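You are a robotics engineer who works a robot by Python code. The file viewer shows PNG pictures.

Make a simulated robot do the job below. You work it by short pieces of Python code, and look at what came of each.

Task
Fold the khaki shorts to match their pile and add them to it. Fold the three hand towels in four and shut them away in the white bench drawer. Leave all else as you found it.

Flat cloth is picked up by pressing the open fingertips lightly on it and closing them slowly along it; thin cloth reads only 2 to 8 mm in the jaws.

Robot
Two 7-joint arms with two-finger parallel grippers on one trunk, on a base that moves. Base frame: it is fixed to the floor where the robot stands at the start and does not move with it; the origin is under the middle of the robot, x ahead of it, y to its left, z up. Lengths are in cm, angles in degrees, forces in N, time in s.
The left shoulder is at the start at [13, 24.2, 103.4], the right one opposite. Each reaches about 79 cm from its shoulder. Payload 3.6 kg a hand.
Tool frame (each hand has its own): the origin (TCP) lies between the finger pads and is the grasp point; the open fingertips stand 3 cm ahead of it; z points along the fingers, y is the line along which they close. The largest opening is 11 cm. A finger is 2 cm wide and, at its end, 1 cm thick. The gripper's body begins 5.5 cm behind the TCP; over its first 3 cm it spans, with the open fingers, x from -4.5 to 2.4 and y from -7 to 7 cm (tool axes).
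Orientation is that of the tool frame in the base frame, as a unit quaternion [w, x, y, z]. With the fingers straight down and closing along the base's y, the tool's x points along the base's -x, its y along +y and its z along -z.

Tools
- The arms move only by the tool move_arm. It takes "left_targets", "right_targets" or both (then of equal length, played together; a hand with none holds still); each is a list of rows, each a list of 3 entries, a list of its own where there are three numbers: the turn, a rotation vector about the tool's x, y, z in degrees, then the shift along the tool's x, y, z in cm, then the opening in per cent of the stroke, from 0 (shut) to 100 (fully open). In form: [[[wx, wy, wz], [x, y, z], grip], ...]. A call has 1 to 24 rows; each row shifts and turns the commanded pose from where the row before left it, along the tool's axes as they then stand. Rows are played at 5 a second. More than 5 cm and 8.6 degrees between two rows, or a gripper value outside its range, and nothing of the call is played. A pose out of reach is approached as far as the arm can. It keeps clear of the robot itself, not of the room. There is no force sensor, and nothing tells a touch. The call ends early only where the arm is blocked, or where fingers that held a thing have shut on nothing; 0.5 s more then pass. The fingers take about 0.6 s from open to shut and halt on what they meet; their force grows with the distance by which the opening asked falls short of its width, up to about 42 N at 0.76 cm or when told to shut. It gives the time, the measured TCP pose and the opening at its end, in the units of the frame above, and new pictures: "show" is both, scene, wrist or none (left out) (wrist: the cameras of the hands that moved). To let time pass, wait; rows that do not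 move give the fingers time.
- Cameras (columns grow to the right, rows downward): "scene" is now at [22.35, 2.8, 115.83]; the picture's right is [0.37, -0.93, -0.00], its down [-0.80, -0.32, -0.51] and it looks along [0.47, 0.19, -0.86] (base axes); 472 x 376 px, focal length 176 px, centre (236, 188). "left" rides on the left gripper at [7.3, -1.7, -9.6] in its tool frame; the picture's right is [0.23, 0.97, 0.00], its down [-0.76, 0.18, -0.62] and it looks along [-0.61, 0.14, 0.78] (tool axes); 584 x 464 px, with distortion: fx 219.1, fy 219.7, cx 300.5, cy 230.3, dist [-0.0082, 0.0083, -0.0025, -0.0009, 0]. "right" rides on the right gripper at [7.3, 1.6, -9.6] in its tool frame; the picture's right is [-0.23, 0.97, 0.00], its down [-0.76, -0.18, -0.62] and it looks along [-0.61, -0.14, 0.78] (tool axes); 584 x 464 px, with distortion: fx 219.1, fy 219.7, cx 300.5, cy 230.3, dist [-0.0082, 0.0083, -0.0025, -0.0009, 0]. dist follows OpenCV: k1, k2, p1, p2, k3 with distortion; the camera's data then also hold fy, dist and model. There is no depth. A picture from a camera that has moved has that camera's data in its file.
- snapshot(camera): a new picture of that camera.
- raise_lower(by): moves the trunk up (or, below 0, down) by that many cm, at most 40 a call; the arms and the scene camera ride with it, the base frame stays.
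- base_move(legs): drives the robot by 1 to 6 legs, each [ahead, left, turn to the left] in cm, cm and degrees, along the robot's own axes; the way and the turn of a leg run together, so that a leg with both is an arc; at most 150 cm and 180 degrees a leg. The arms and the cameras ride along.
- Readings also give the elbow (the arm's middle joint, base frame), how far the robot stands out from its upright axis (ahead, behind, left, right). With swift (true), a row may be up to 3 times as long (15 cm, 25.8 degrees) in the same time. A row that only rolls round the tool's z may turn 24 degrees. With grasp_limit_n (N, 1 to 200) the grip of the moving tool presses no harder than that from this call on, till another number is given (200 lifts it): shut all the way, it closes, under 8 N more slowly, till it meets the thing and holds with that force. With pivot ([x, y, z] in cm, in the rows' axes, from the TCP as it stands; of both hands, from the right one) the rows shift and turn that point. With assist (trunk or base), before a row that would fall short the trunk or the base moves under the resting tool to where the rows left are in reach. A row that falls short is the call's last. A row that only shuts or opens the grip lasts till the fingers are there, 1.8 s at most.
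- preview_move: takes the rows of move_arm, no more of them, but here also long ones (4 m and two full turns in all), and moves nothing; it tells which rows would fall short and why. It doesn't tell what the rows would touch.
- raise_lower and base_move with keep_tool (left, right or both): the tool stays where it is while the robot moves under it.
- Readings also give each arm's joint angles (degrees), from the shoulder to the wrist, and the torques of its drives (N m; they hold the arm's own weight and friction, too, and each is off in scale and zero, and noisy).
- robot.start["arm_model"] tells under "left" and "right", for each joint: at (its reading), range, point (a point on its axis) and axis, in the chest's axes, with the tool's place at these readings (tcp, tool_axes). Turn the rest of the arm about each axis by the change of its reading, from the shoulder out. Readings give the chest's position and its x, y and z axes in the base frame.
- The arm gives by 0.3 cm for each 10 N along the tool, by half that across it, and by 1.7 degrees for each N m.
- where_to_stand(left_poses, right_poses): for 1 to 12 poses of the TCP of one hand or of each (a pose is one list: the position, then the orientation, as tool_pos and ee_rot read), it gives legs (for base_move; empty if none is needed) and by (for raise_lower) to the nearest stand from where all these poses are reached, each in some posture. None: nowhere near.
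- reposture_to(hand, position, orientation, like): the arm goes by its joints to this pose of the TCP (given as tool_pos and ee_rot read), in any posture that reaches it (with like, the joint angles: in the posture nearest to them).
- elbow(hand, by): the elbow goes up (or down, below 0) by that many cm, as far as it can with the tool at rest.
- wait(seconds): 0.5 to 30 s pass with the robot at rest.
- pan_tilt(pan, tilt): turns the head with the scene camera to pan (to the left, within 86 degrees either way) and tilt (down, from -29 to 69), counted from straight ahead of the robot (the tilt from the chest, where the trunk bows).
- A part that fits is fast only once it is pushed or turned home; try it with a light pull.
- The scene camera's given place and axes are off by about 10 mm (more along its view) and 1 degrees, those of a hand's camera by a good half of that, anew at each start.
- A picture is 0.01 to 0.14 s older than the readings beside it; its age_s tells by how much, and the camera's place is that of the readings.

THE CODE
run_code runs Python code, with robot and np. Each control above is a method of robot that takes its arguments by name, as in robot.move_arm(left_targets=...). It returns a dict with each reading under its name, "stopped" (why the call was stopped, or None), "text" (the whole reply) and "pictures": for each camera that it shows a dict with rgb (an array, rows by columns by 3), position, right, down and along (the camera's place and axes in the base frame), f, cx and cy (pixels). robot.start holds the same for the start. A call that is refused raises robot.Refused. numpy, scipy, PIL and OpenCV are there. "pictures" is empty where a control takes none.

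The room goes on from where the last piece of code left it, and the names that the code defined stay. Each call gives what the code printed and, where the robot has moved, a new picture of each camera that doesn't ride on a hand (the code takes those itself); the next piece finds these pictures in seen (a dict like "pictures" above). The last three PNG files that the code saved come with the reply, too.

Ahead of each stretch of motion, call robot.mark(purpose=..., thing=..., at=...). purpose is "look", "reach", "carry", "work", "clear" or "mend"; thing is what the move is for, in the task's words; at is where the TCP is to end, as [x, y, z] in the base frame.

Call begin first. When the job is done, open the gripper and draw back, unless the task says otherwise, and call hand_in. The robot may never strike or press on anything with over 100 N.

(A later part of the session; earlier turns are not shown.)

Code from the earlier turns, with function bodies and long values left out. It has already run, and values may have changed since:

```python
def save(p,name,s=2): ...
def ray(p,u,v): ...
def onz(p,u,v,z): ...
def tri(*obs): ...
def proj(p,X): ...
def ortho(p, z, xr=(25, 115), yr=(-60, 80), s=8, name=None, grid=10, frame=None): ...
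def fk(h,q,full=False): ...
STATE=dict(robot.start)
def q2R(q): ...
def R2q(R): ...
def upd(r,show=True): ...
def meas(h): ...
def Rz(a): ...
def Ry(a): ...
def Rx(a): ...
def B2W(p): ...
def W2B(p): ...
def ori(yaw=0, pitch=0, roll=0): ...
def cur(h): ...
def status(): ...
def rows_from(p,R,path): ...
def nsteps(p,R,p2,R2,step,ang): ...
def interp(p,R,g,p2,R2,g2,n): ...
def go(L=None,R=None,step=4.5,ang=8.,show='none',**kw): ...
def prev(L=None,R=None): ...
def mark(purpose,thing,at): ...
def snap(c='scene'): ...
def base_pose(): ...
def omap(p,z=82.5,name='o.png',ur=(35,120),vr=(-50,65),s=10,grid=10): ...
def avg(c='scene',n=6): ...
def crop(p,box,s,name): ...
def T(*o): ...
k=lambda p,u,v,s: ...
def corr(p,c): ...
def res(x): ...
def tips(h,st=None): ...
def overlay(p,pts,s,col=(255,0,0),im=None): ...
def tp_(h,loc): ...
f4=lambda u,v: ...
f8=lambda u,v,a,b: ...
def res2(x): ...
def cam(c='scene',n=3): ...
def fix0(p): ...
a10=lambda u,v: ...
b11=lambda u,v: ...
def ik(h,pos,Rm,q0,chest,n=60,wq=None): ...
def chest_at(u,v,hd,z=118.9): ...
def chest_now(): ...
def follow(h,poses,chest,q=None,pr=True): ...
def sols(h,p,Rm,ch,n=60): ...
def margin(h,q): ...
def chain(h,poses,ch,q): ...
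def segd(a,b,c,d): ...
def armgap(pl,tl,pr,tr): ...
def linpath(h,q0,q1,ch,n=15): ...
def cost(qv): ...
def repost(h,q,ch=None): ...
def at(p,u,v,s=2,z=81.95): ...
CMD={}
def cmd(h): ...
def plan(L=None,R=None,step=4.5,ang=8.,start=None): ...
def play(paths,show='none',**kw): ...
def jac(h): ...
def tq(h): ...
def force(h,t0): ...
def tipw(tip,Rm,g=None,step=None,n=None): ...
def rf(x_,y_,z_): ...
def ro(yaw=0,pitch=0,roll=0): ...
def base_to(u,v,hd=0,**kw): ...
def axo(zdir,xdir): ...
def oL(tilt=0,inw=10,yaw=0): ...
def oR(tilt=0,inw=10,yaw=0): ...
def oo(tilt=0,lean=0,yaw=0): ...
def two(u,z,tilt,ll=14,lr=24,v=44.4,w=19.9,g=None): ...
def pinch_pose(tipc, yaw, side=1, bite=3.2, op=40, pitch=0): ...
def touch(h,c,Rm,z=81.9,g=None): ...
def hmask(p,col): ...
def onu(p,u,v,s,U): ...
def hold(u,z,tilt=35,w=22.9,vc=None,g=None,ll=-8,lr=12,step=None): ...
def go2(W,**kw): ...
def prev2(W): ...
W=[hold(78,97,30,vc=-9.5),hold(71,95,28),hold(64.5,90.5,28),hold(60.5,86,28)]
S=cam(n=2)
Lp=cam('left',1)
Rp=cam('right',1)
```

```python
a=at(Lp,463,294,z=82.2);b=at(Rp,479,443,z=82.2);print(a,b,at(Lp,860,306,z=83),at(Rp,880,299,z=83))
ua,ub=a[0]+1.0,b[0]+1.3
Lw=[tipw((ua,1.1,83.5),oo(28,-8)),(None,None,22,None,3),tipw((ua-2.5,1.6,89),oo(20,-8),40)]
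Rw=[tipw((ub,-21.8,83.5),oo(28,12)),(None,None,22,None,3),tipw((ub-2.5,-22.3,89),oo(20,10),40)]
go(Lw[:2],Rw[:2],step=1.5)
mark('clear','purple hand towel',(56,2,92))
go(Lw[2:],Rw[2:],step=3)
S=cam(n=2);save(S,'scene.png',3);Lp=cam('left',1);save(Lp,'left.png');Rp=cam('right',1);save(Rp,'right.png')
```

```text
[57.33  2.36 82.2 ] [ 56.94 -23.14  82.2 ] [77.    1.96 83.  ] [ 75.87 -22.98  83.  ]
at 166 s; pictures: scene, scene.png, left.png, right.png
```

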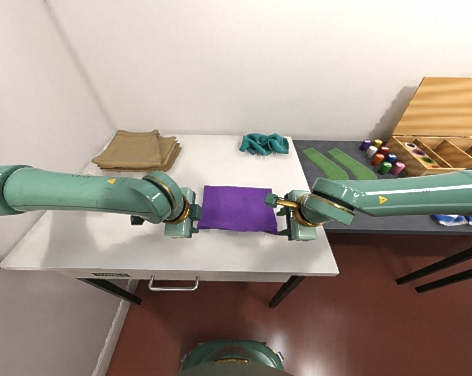

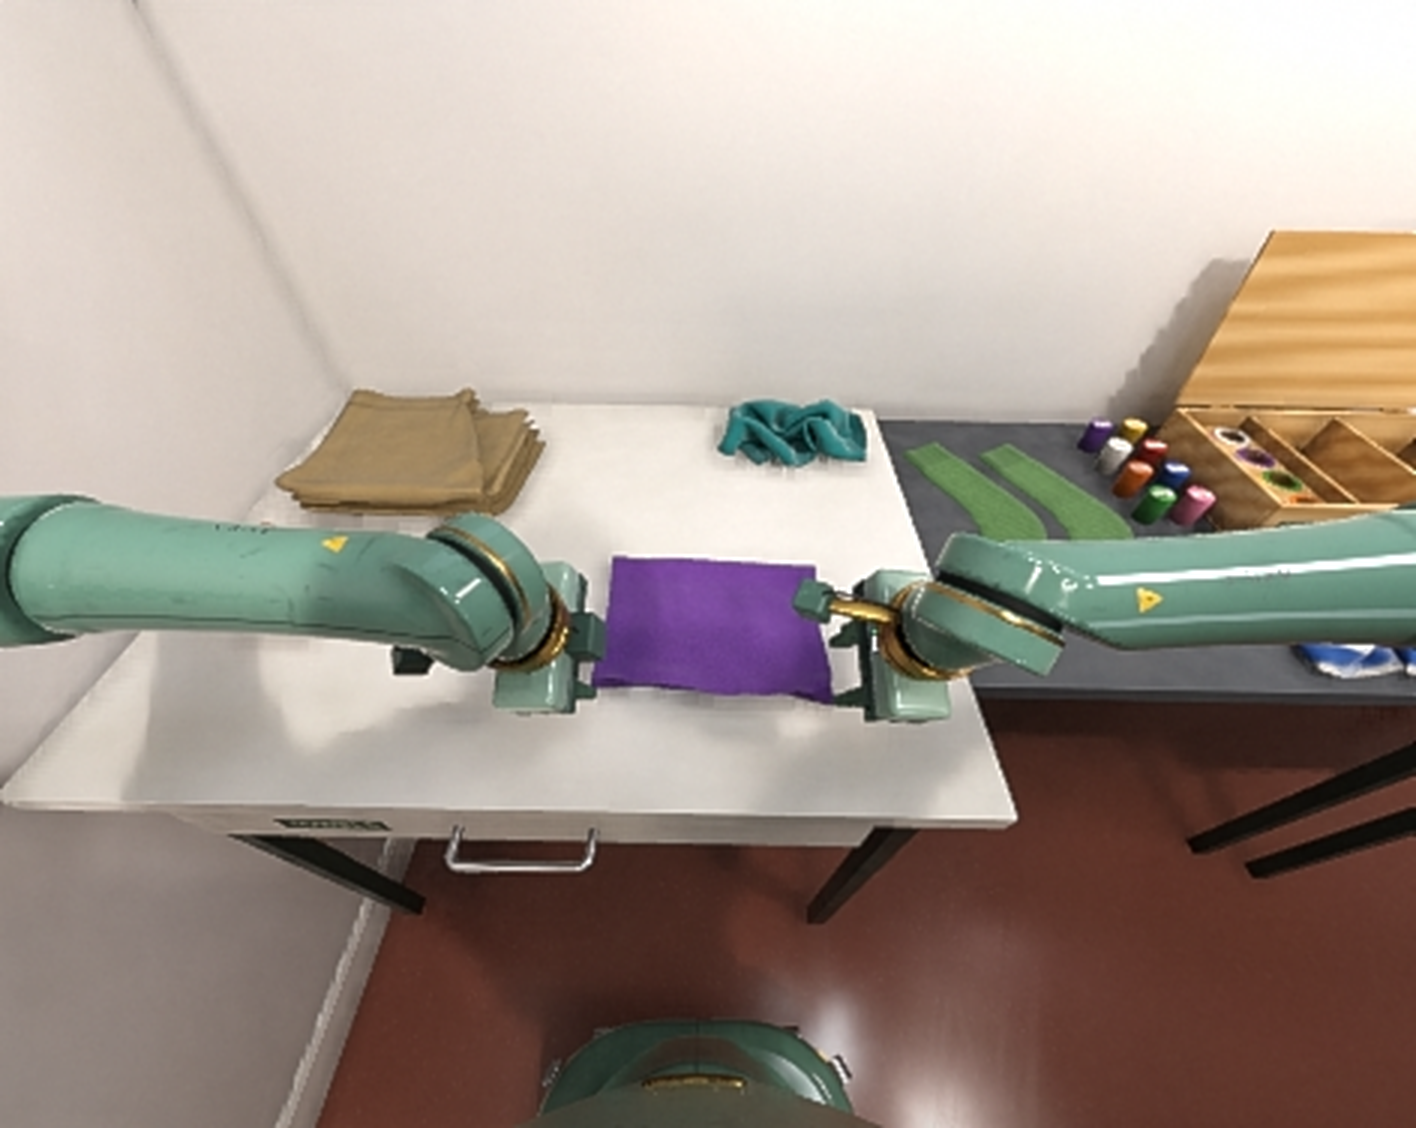

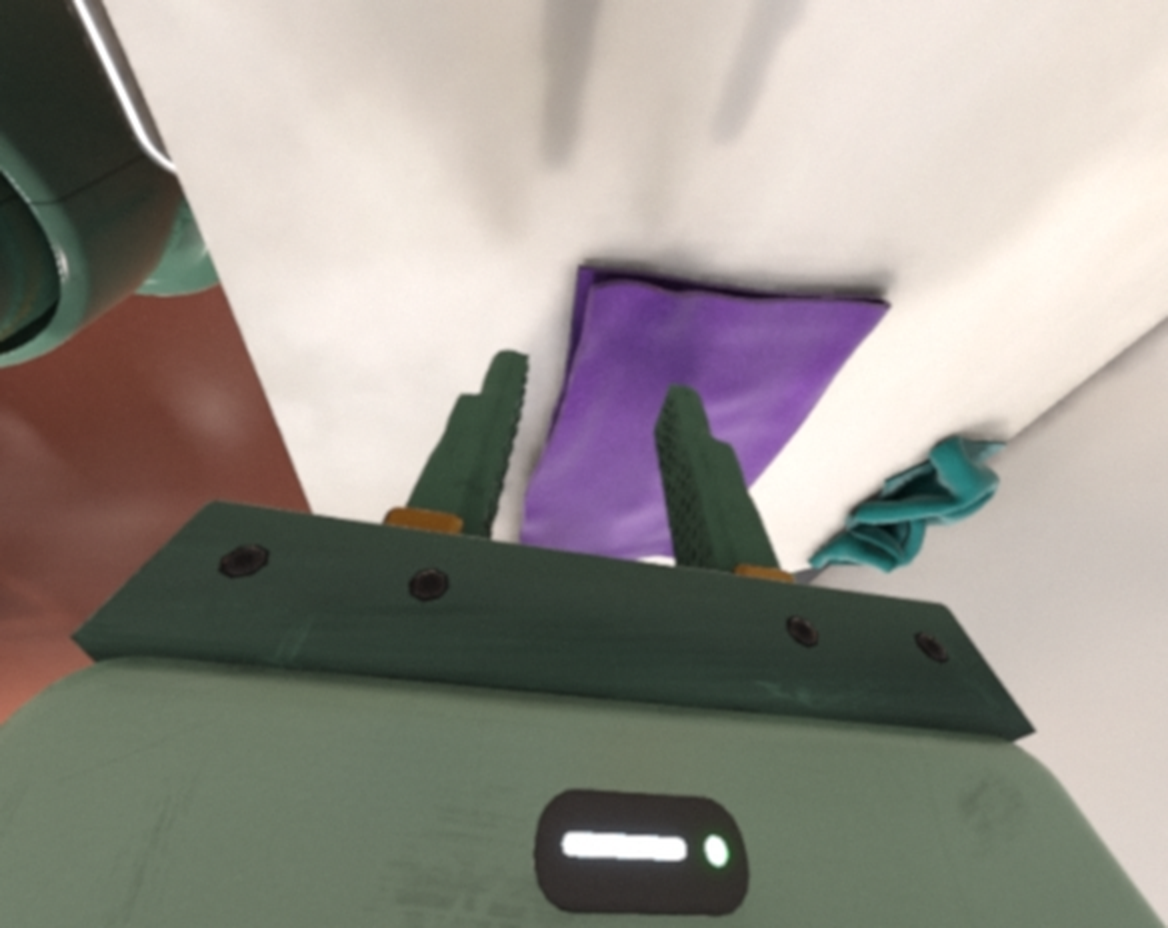

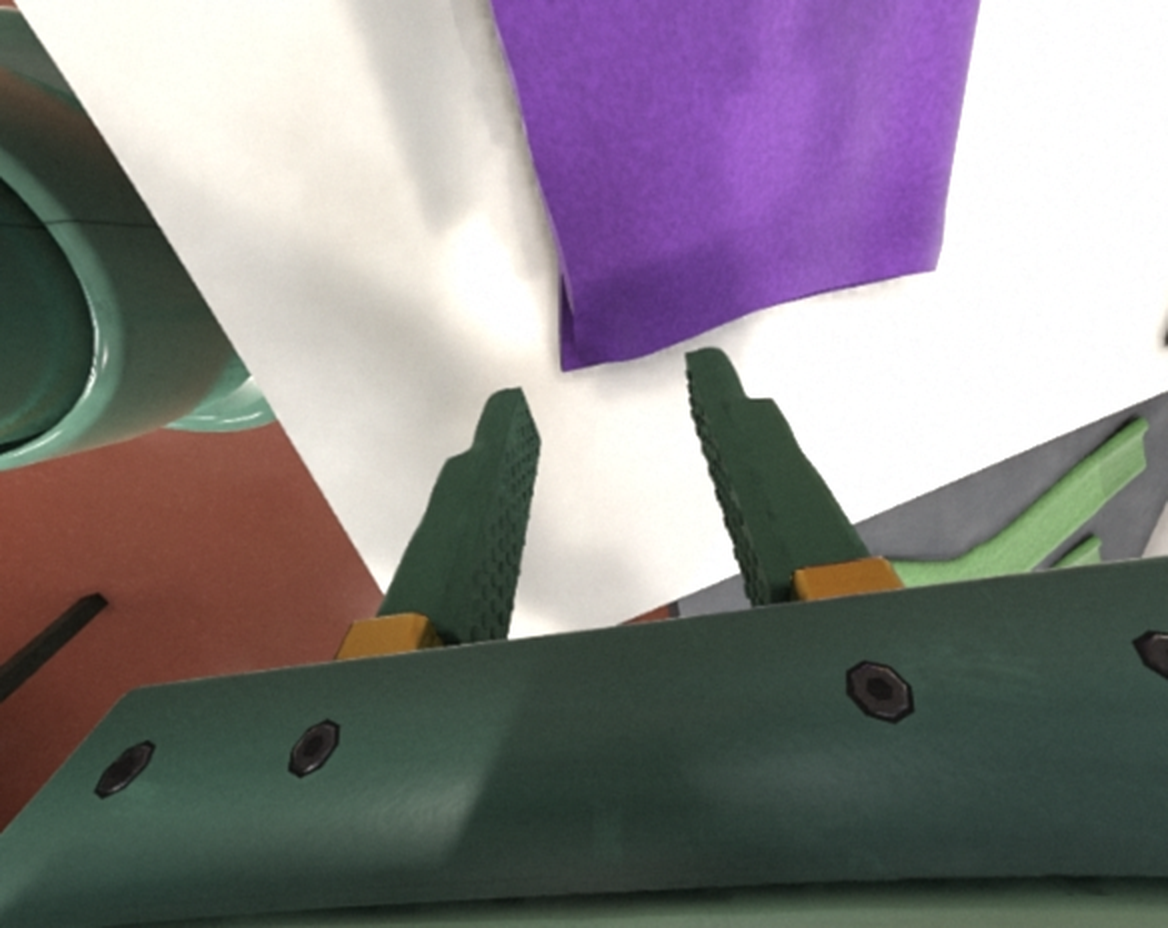

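```python
cs=[at(Lp,583,266,z=82.3),at(Rp,562,371,z=82.6),at(Lp,890,305,z=82.8),at(Rp,936,269,z=82.8)];print(np.array(cs))
near=(cs[0]+cs[1])/2;far=(cs[2]+cs[3])/2;print(near,far)
mark('reach','purple hand towel',(59.3,-10.4,85.5))
r=base_to(19,-9,0);status()
pn=np.array([59.4,-10.4,0]);pf=np.array([73.1,-10.4,0])
for pl,pr_ in [(12,-12),(15,-15),(20,-10)]:
    Lw=[tipw(pn+[0,4,89],ori(-20,pl),50),tipw(pn+[0,0,85],ori(0,pl),50),tipw(pn+[0,0,82.3],ori(0,pl))]
    Rw=[tipw(pf+[0,-4,89],ori(-20,pr_),50),tipw(pf+[0,0,85],ori(0,pr_),50),tipw(pf+[0,0,82.3],ori(0,pr_))]
    print(pl,pr_,end=' ');prev(Lw,Rw)
```

```text
[[ 57.22   2.6   82.3 ]
 [ 55.66 -22.95  82.6 ]
 [ 75.57   2.17  82.8 ]
 [ 75.07 -23.64  82.8 ]]
[ 56.44 -10.17  82.45] [ 75.32 -10.74  82.8 ]
left p [62.1   1.27 91.68] z [ 0.34 -0.14 -0.93] y [ 0.94 -0.02  0.35] w 4.42 q [89.6, 39.3, -99.8, 126.0, 80.5, -87.6, 26.3] elb [ 52.08  32.28 114.19]
right p [ 61.57 -23.52  91.72] z [ 0.34  0.17 -0.93] y [ 0.94 -0.02  0.34] w 4.44 q [95.1, 46.2, -106.4, 129.1, -146.6, 78.5, -21.8] elb [ 49.69 -54.14 116.48]
base [18.88 -9.45] -0.0 chest [ 24.39  -9.32 118.92] out [47.0, 31.0, 48.0, 52.0] t 167.2
12 -12 every row is in reach
15 -15 every row is in reach
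20 -10 every row is in reach
at 167 s; pictures: scene
```

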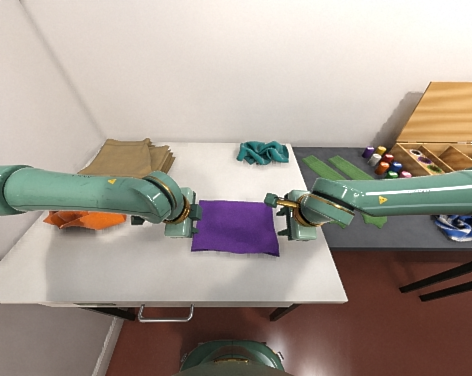

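```python
pn=np.array([59.3,-10.25,0]);pf=np.array([73.0,-10.65,0])
def mid_approach(pn,pf,yaw=0,pt=12,z=82.5):
    Lw=[tipw(pn+[0,4,88],ori(yaw-20,pt),50),tipw(pn+[0,0,84.3],ori(yaw,pt),50)]
    Rw=[tipw(pf+[0,-4,88],ori(yaw-20,-pt),50),tipw(pf+[0,0,84.3],ori(yaw,-pt),50)]
    r=go(Lw,Rw)
    if r.get('bad'): return
    t0={h:tq(h) for h in('left','right')}
    go([tipw(pn+[0,0,z],ori(yaw,pt))],[tipw(pf+[0,0,z],ori(yaw,-pt))],step=1)
    for h in t0: print(h,CMD[h][0],cur(h)[0],force(h,t0[h]))
    return t0
T0=mid_approach(pn,pf)
Lp=cam('left',1);save(Lp,'left.png');Rp=cam('right',1);save(Rp,'right.png');status()
```

```text
left [ 58.68 -10.25  85.43] [ 58.7  -10.27  85.64] [ 1.06 -0.3   3.81]
right [ 73.62 -10.65  85.43] [ 73.71 -10.73  85.73] [2.93 0.87 7.4 ]
left p [ 58.7  -10.27  85.64] z [ 0.21 -0.   -0.98] y [ 0.  1. -0.] w 5.32 q [86.4, 10.6, -105.3, 106.9, 89.8, -95.1, 131.1] elb [ 56.86  17.69 111.49]
right p [ 73.71 -10.73  85.73] z [-0.21  0.   -0.98] y [0. 1. 0.] w 5.32 q [91.8, -4.7, -114.3, 42.9, -95.4, 92.4, -163.6] elb [ 56.86 -28.42 113.9 ]
base [18.88 -9.45] -0.0 chest [ 24.36  -9.3  118.95] out [63.0, 31.0, 33.0, 30.0] t 171.3
at 171 s; pictures: scene, left.png, right.png
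```

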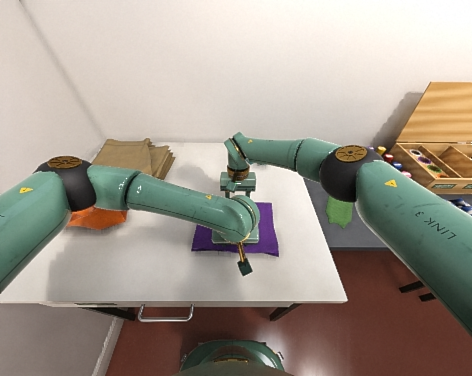

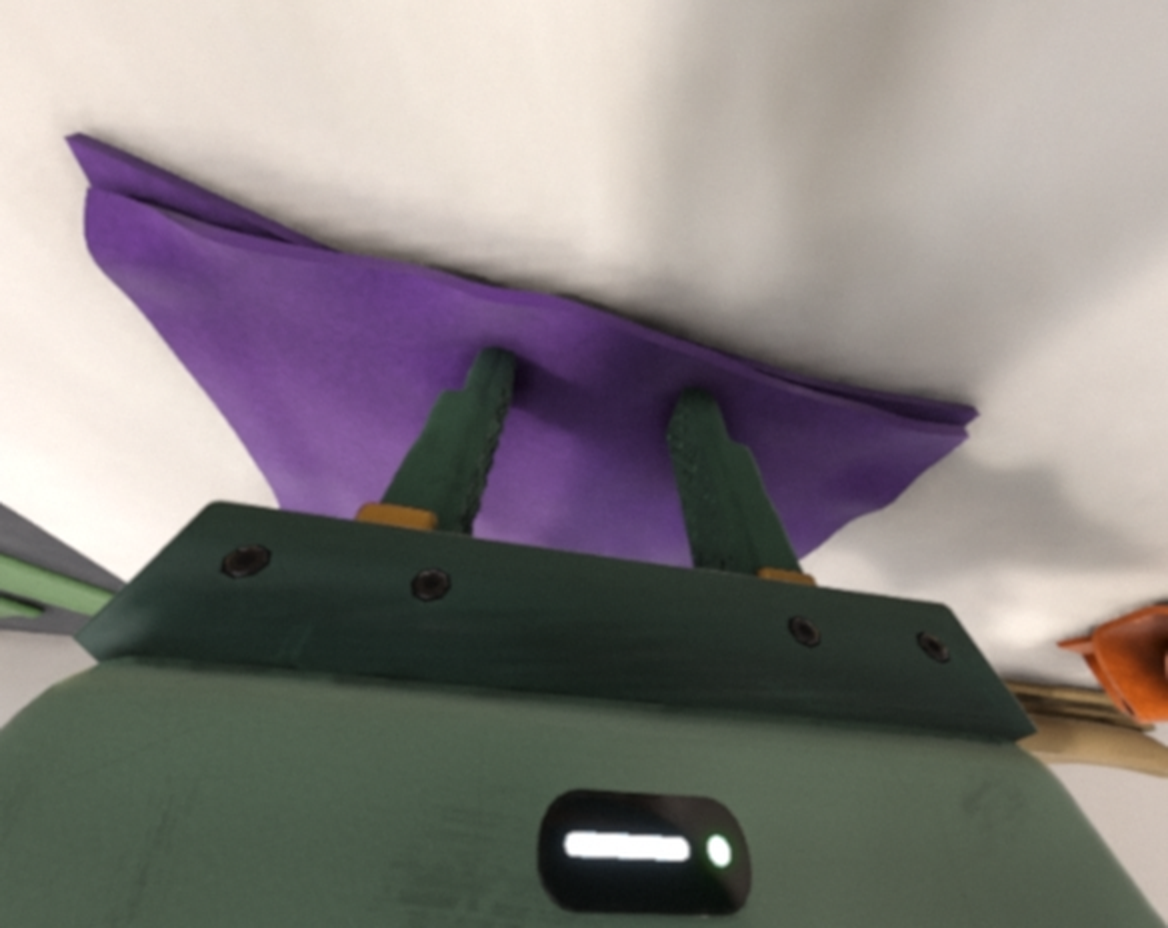

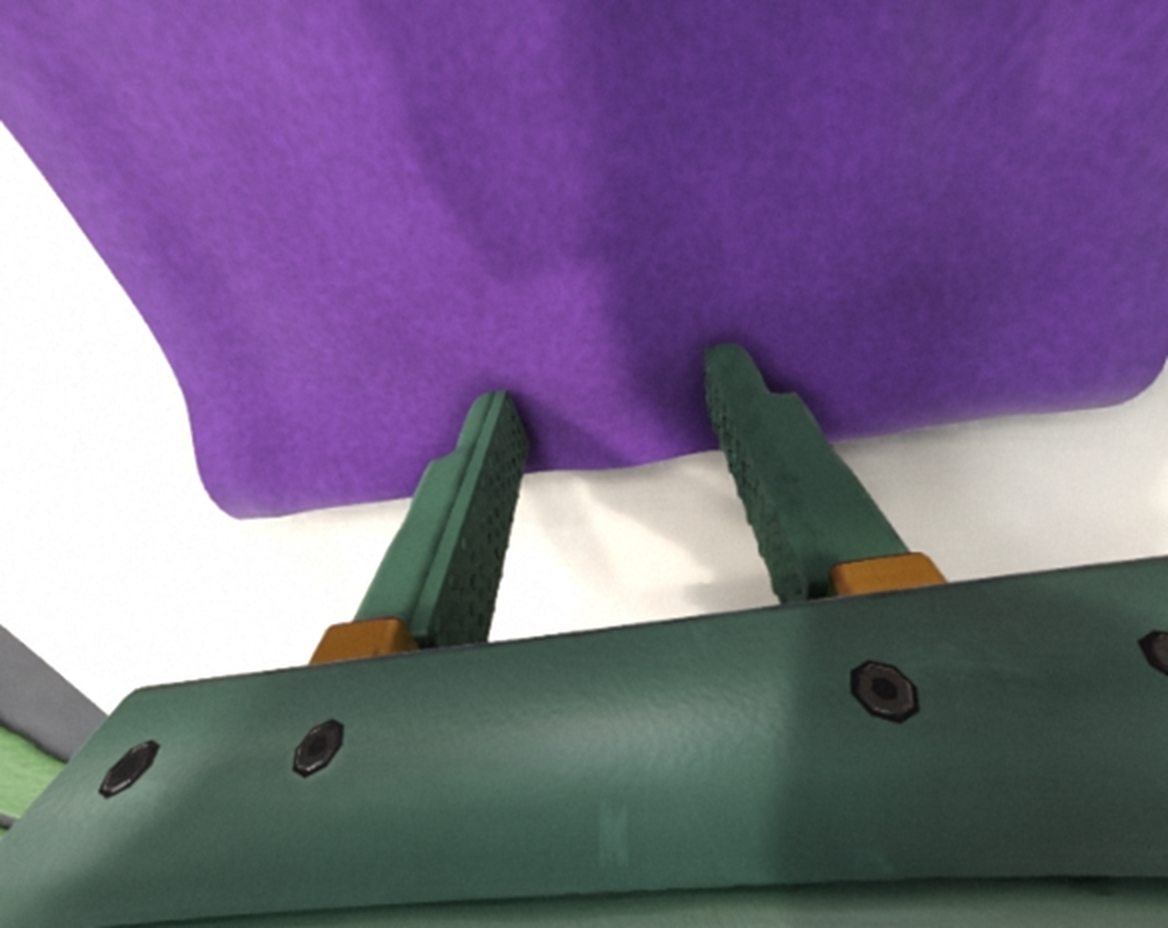

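```python
mark('work','purple hand towel',(59.3,-10.3,100))
def mid_close(pn,pf,yaw=0,pt=12,zl=82.4,zr=82.5):
    go([tipw(pn+[0,0,zl],ori(yaw,pt),0,None,8),(None,None,0,None,2)],[tipw(pf+[0,0,zr],ori(yaw,-pt),0,None,8),(None,None,0,None,2)])
    print(STATE['left_gripper_width'],STATE['right_gripper_width'])
mid_close(pn,pf)
Lw=[tipw(pn+[0,0,96],ori(0,12))];Rw=[tipw(pf+[0,0,96],ori(0,-12))]
go(Lw,Rw,step=2.5);print(STATE['left_gripper_width'],STATE['right_gripper_width'])
Lp=cam('left',1);save(Lp,'left.png');Rp=cam('right',1);save(Rp,'right.png')
```

```text
0.84 0.86
0.84 0.84
at 177 s; pictures: scene, left.png, right.png
```

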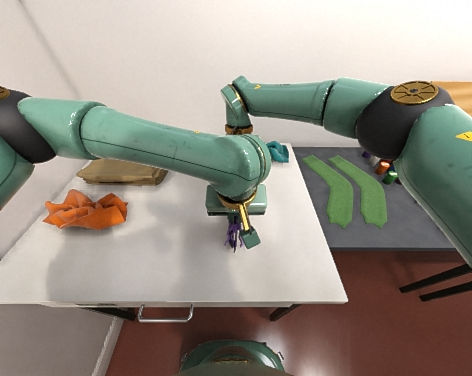

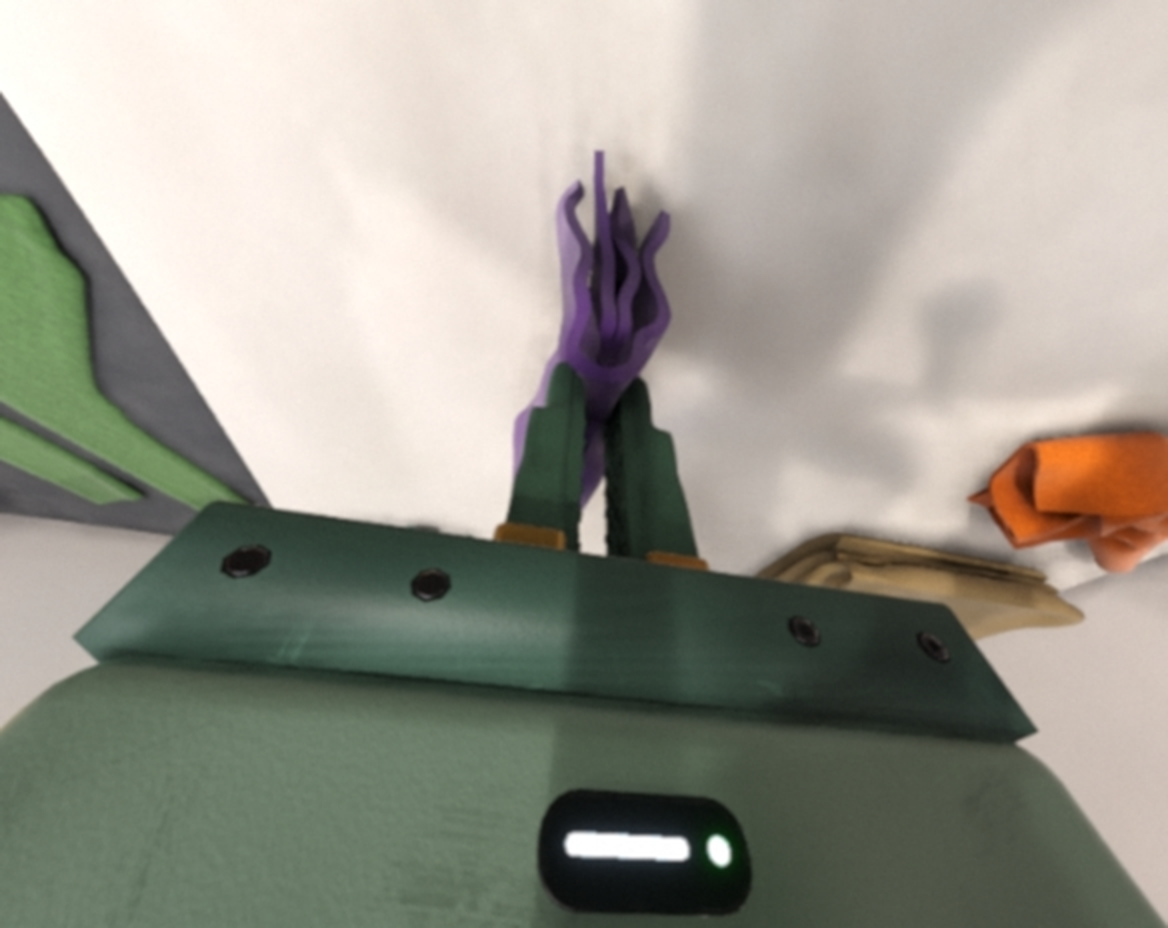

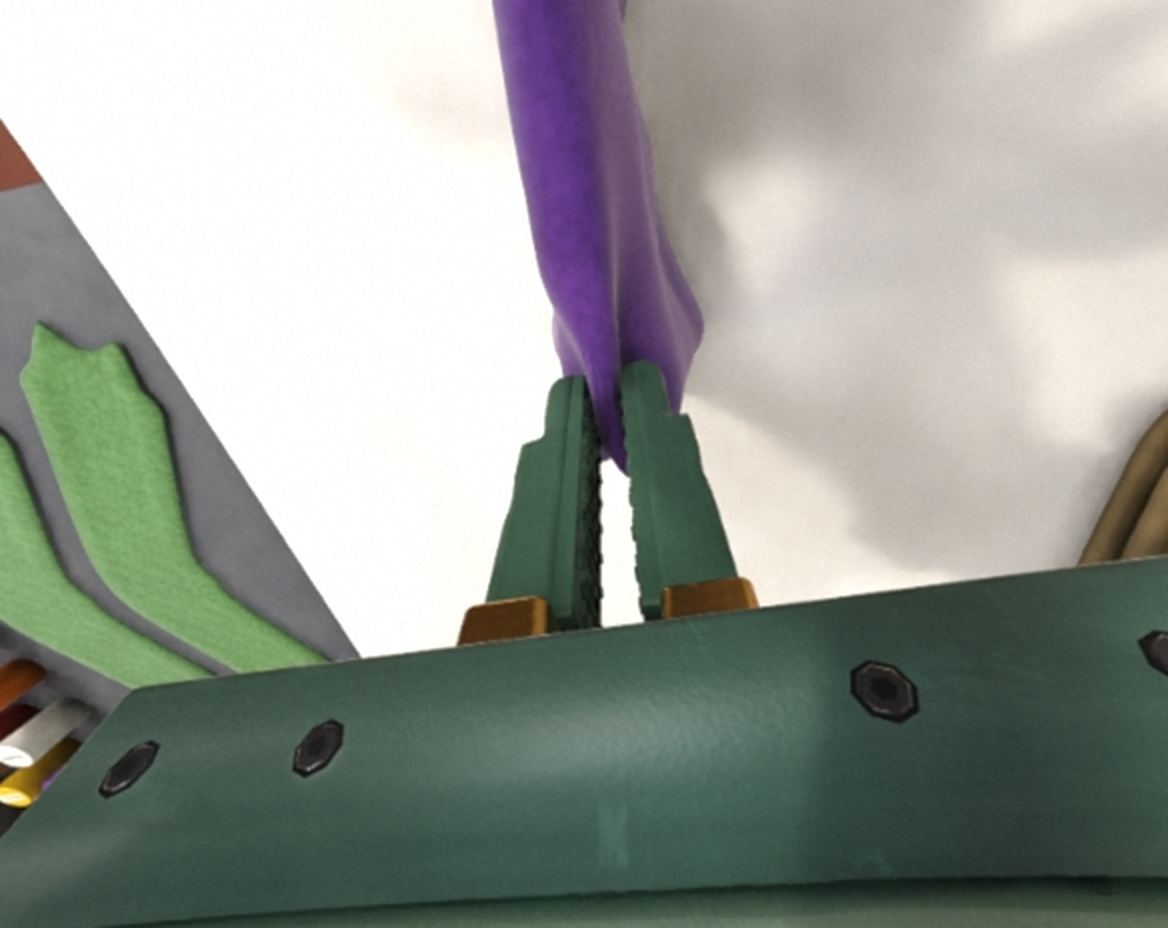

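```python
def pair(u,v,z,yaw=0,tilt=0,w=13.7,ln=12,g=None,step=None):
    c=np.array([u,v,z],float);d=Rz(yaw)@np.array([0,w/2,0])
    return tipw(c+d,oo(tilt,-ln,yaw),g,step),tipw(c-d,oo(tilt,ln,yaw),g,step)
mark('carry','purple hand towel',(48.5,-21,87))
W=[pair(66.1+t*7,-10.45-t*2.5,96,90-90*t,15*t) for t in np.linspace(0,1,7)[1:]]
if prev2(W):
    go2(W,ang=8.4);r=base_to(11,-24,0);status()
    W=[pair(65,-27.7,95,0,15),pair(61,-27.7,92,0,18),pair(55,-27.7,87.5,0,22),pair(49.8,-27.7,84.2,0,26)]
    prev2(W)
    S=cam(n=1);save(S,'scene.png',3)
```

```text
every row is in reach
left p [ 64.4  -20.32  98.81] z [ 0.25 -0.21 -0.94] y [0.97 0.   0.26] w 0.84 q [84.4, 23.3, -75.1, 96.8, 99.7, -101.1, 10.5] elb [ 47.61   9.68 112.1 ]
right p [ 64.41 -35.21  98.8 ] z [ 0.26  0.21 -0.94] y [0.96 0.   0.26] w 0.77 q [106.5, 34.9, -103.9, 102.4, -115.6, 73.4, -42.9] elb [ 45.27 -63.88 121.71]
base [ 11.1  -23.97] -0.5 chest [ 16.5  -24.12 118.89] out [58.0, 30.0, 41.0, 47.0] t 182.2
right hand would fall short: row 4 (row 4: joint 5 at its end (1 is at the shoulder); short by 1.7 cm and 1.0 degrees; another posture of the arm reaches the last pose; with assist the robot looks for a place from which the rows are in reach)
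at 182 s; pictures: scene, scene.png
```

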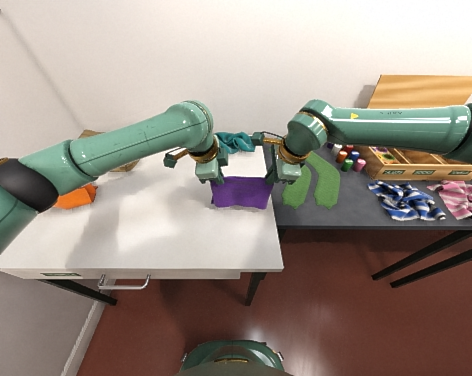

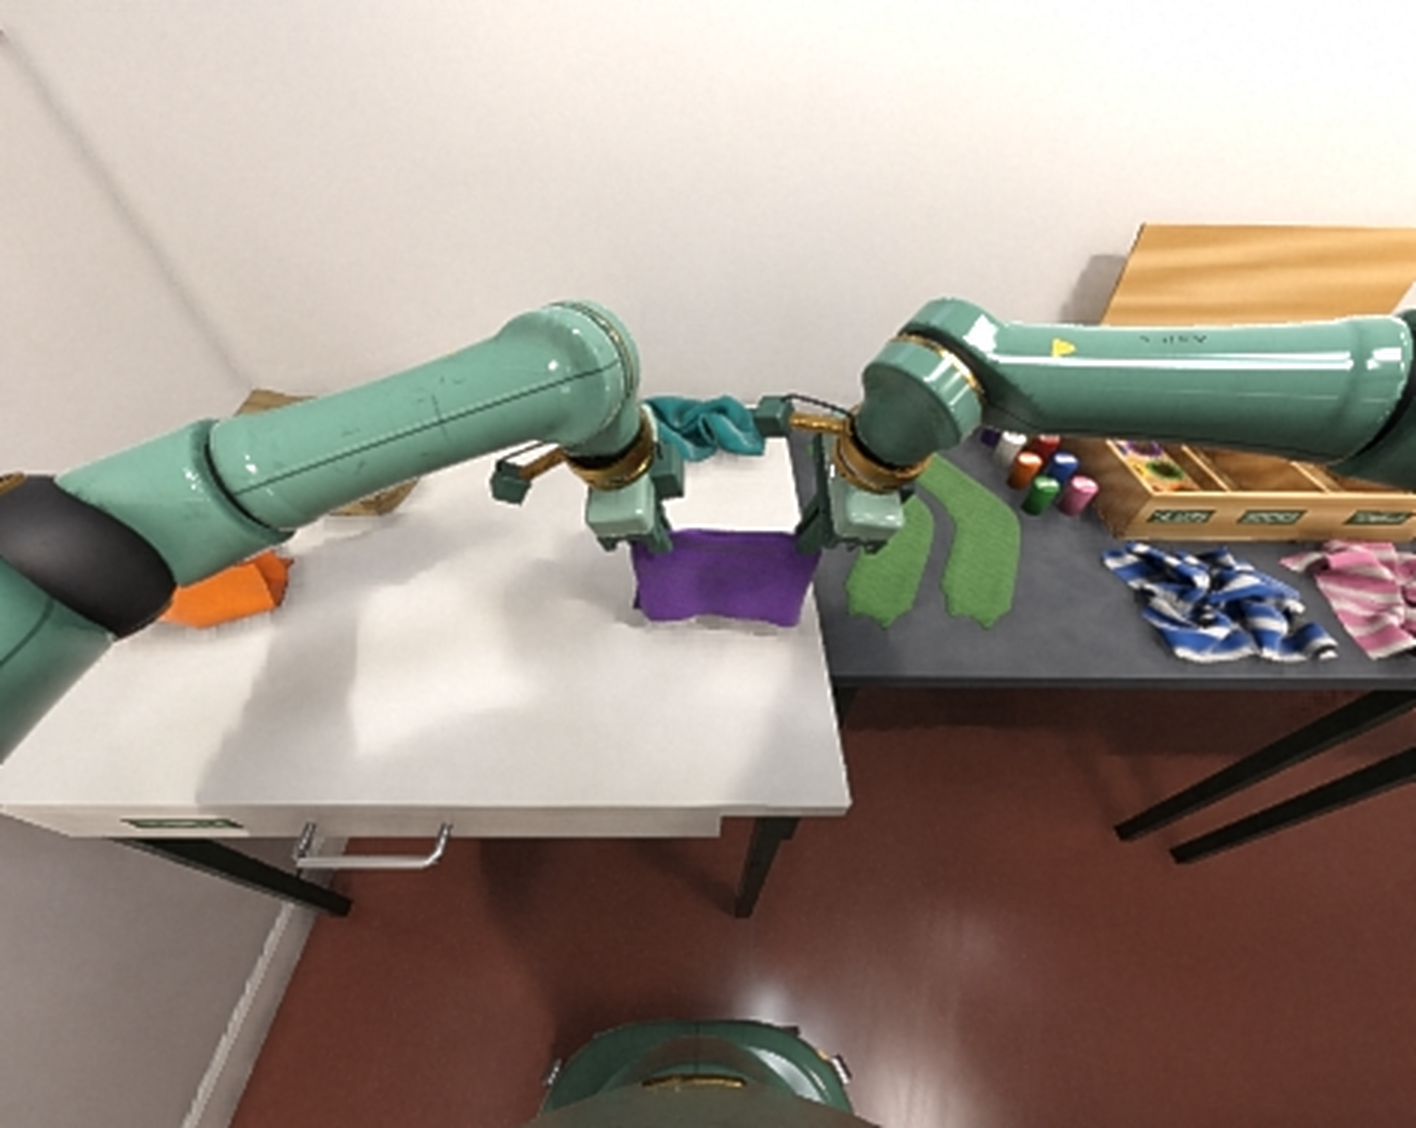

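```python
upd(robot.raise_lower(by=-8,keep_tool='both'));CMD.clear()
W=[pair(64,-27.7,95,0,15),pair(60,-27.7,91.8,0,18),pair(54.5,-27.7,87.3,0,22),pair(49.8,-27.7,84.2,0,26)]
if prev2(W):
    go2(W,step=2.5);status()
    S=cam(n=1);save(S,'scene.png',3);Lp=cam('left',1);save(Lp,'left.png');Rp=cam('right',1);save(Rp,'right.png')
```

```text
right hand would fall short: row 4 (row 4: joint 4 at its end (1 is at the shoulder); short by 2.5 cm and 2.0 degrees; the last pose is in reach with the trunk moved by 5.0 cm; with assist the robot looks for a place from which the rows are in reach)
at 186 s; pictures: scene
```

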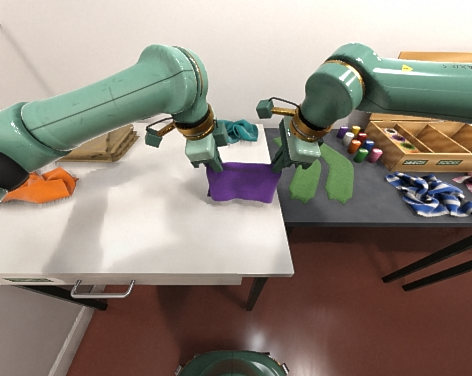

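```python
W=[pair(65,-27.7,95,0,15),pair(61,-27.7,91.8,0,16),pair(55.5,-27.7,87.3,0,17),pair(50.8,-27.7,84.2,0,18)]
if prev2(W):
    go2(W,step=2.5);status()
    S=cam(n=1);save(S,'scene.png',3);Lp=cam('left',1);save(Lp,'left.png');Rp=cam('right',1);save(Rp,'right.png')
```

```text
every row is in reach
left p [ 49.95 -20.11  86.87] z [ 0.3  -0.21 -0.93] y [0.95 0.   0.31] w 0.84 q [85.5, 28.5, -87.2, 134.7, 89.6, -108.5, 47.0] elb [ 48.92  12.25 101.99]
right p [ 49.92 -35.05  86.93] z [ 0.31  0.21 -0.93] y [ 0.95 -0.01  0.31] w 0.77 q [107.3, 41.6, -109.0, 141.4, -145.6, 82.5, -9.0] elb [ 46.28 -67.07 111.41]
base [ 11.1  -23.97] -0.4 chest [ 19.4  -24.12 110.93] out [44.0, 30.0, 42.0, 50.0] t 190.3
at 190 s; pictures: scene, scene.png, left.png, right.png
```

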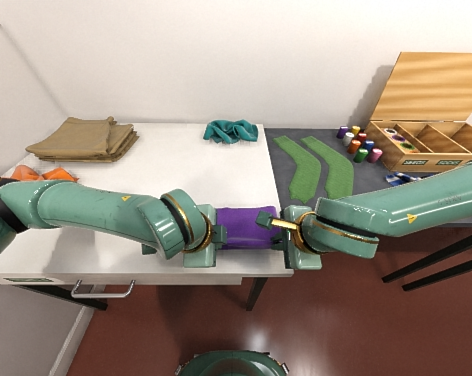

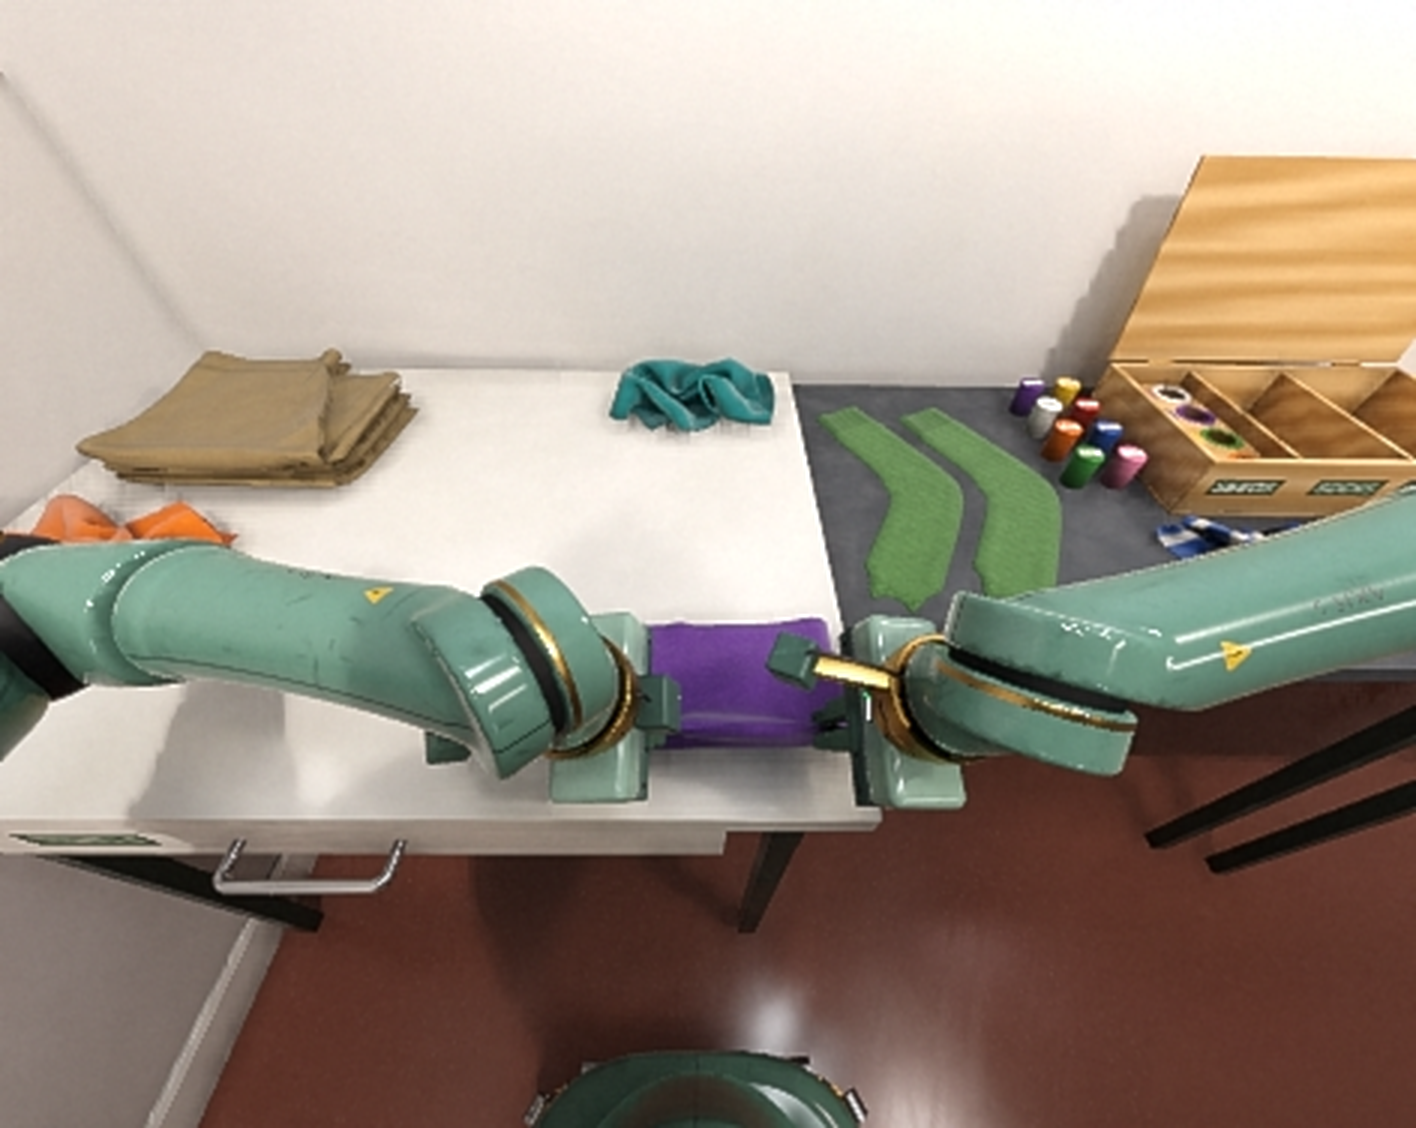

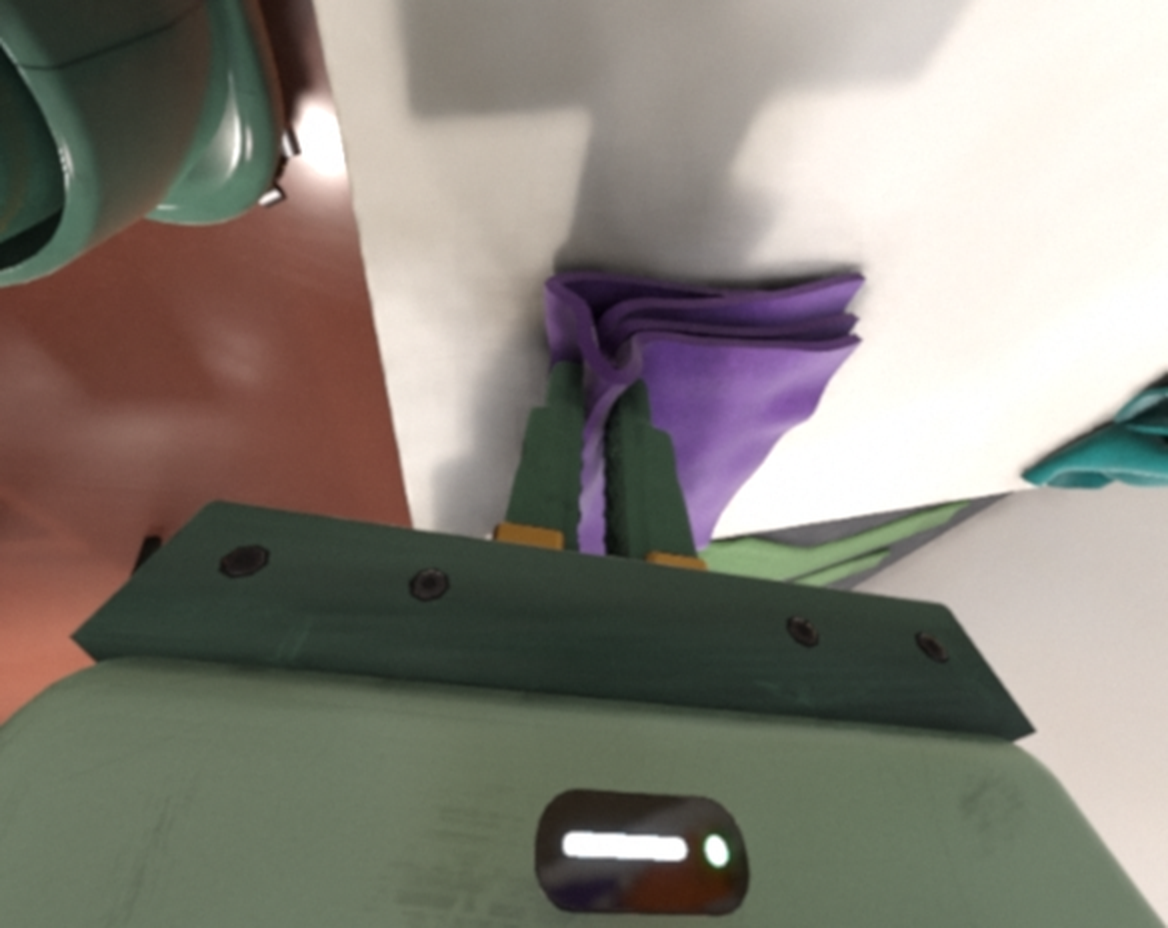

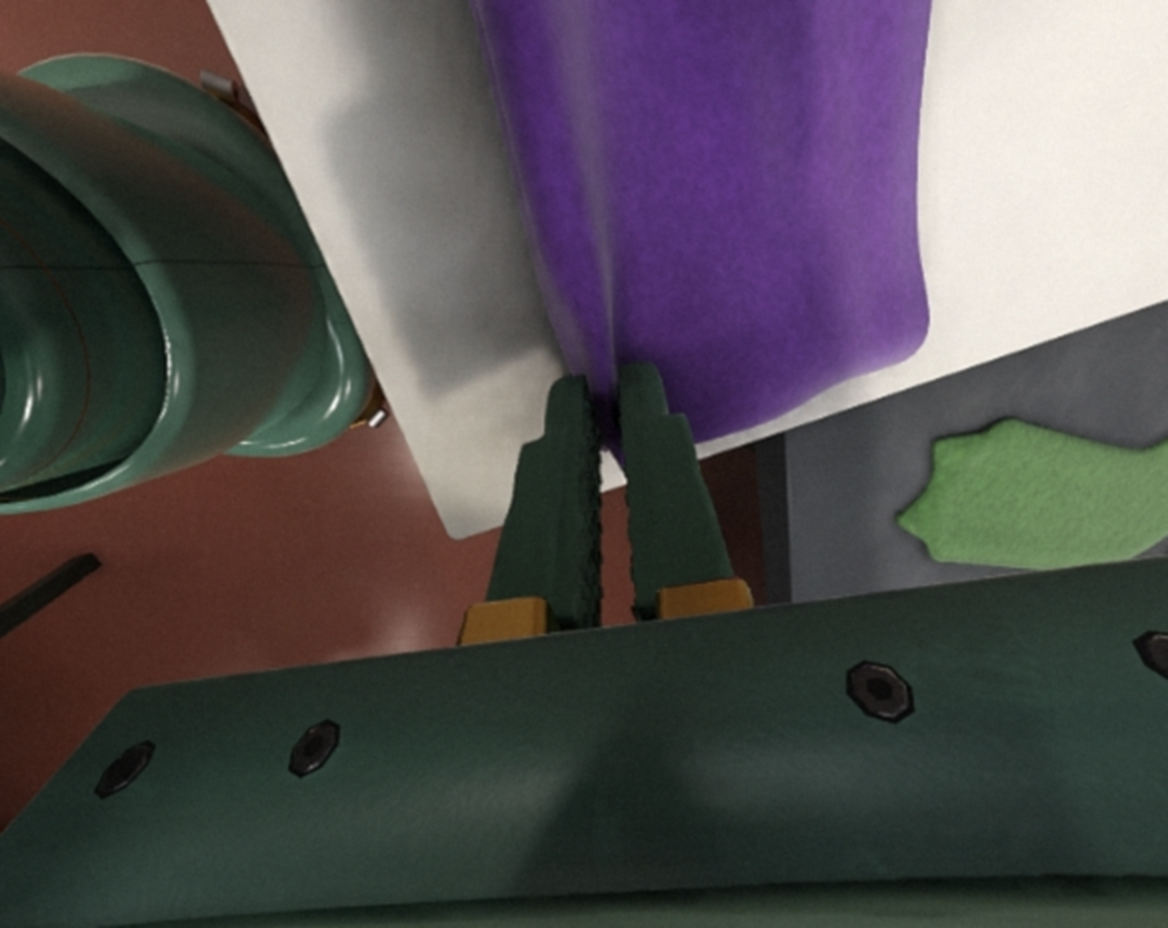

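```python
mark('clear','purple hand towel',(52,-20,95))
go([(None,None,32,None,3),tipw((51.5,-20,90),oo(15,-12),35)],[(None,None,32,None,3),tipw((51.5,-35.3,90),oo(15,12),35)],step=3)
mark('reach','teal hand towel',(95,-12,97))
Lw=[tipw((80,-10,97),ori(-30,18),40)];Rw=[tipw((80,-36,97),ori(-10,22),40)]
r=prev(Lw,Rw)
go(Lw,Rw);r=base_to(26,-22,0);status()
S=cam(n=2);save(S,'scene.png',3);Lp=cam('left',2);save(Lp,'left.png');Rp=cam('right',2);save(Rp,'right.png')
```

```text
every row is in reach
STOPPED: stopped in leg 1: the robot was blocked (the scanner: something stands in the base's way); the commanded pose is now the measured one
left p [92.4  -7.38 99.77] z [ 0.27 -0.15 -0.95] y [0.5  0.86 0.  ] w 4.4 q [102.8, 23.4, -74.0, 65.4, 112.5, -104.7, 43.4] elb [ 64.21  11.73 111.12]
right p [ 92.09 -33.73  99.76] z [ 0.37 -0.07 -0.93] y [ 0.17  0.98 -0.  ] w 4.49 q [124.7, 14.6, -115.1, 68.7, -106.8, 82.6, -141.3] elb [ 63.61 -51.71 120.7 ]
base [ 24.28 -21.93] 0.2 chest [ 32.59 -22.24 110.87] out [71.0, 31.0, 42.0, 38.0] t 206.1
at 206 s; pictures: scene, scene.png, left.png, right.png
```

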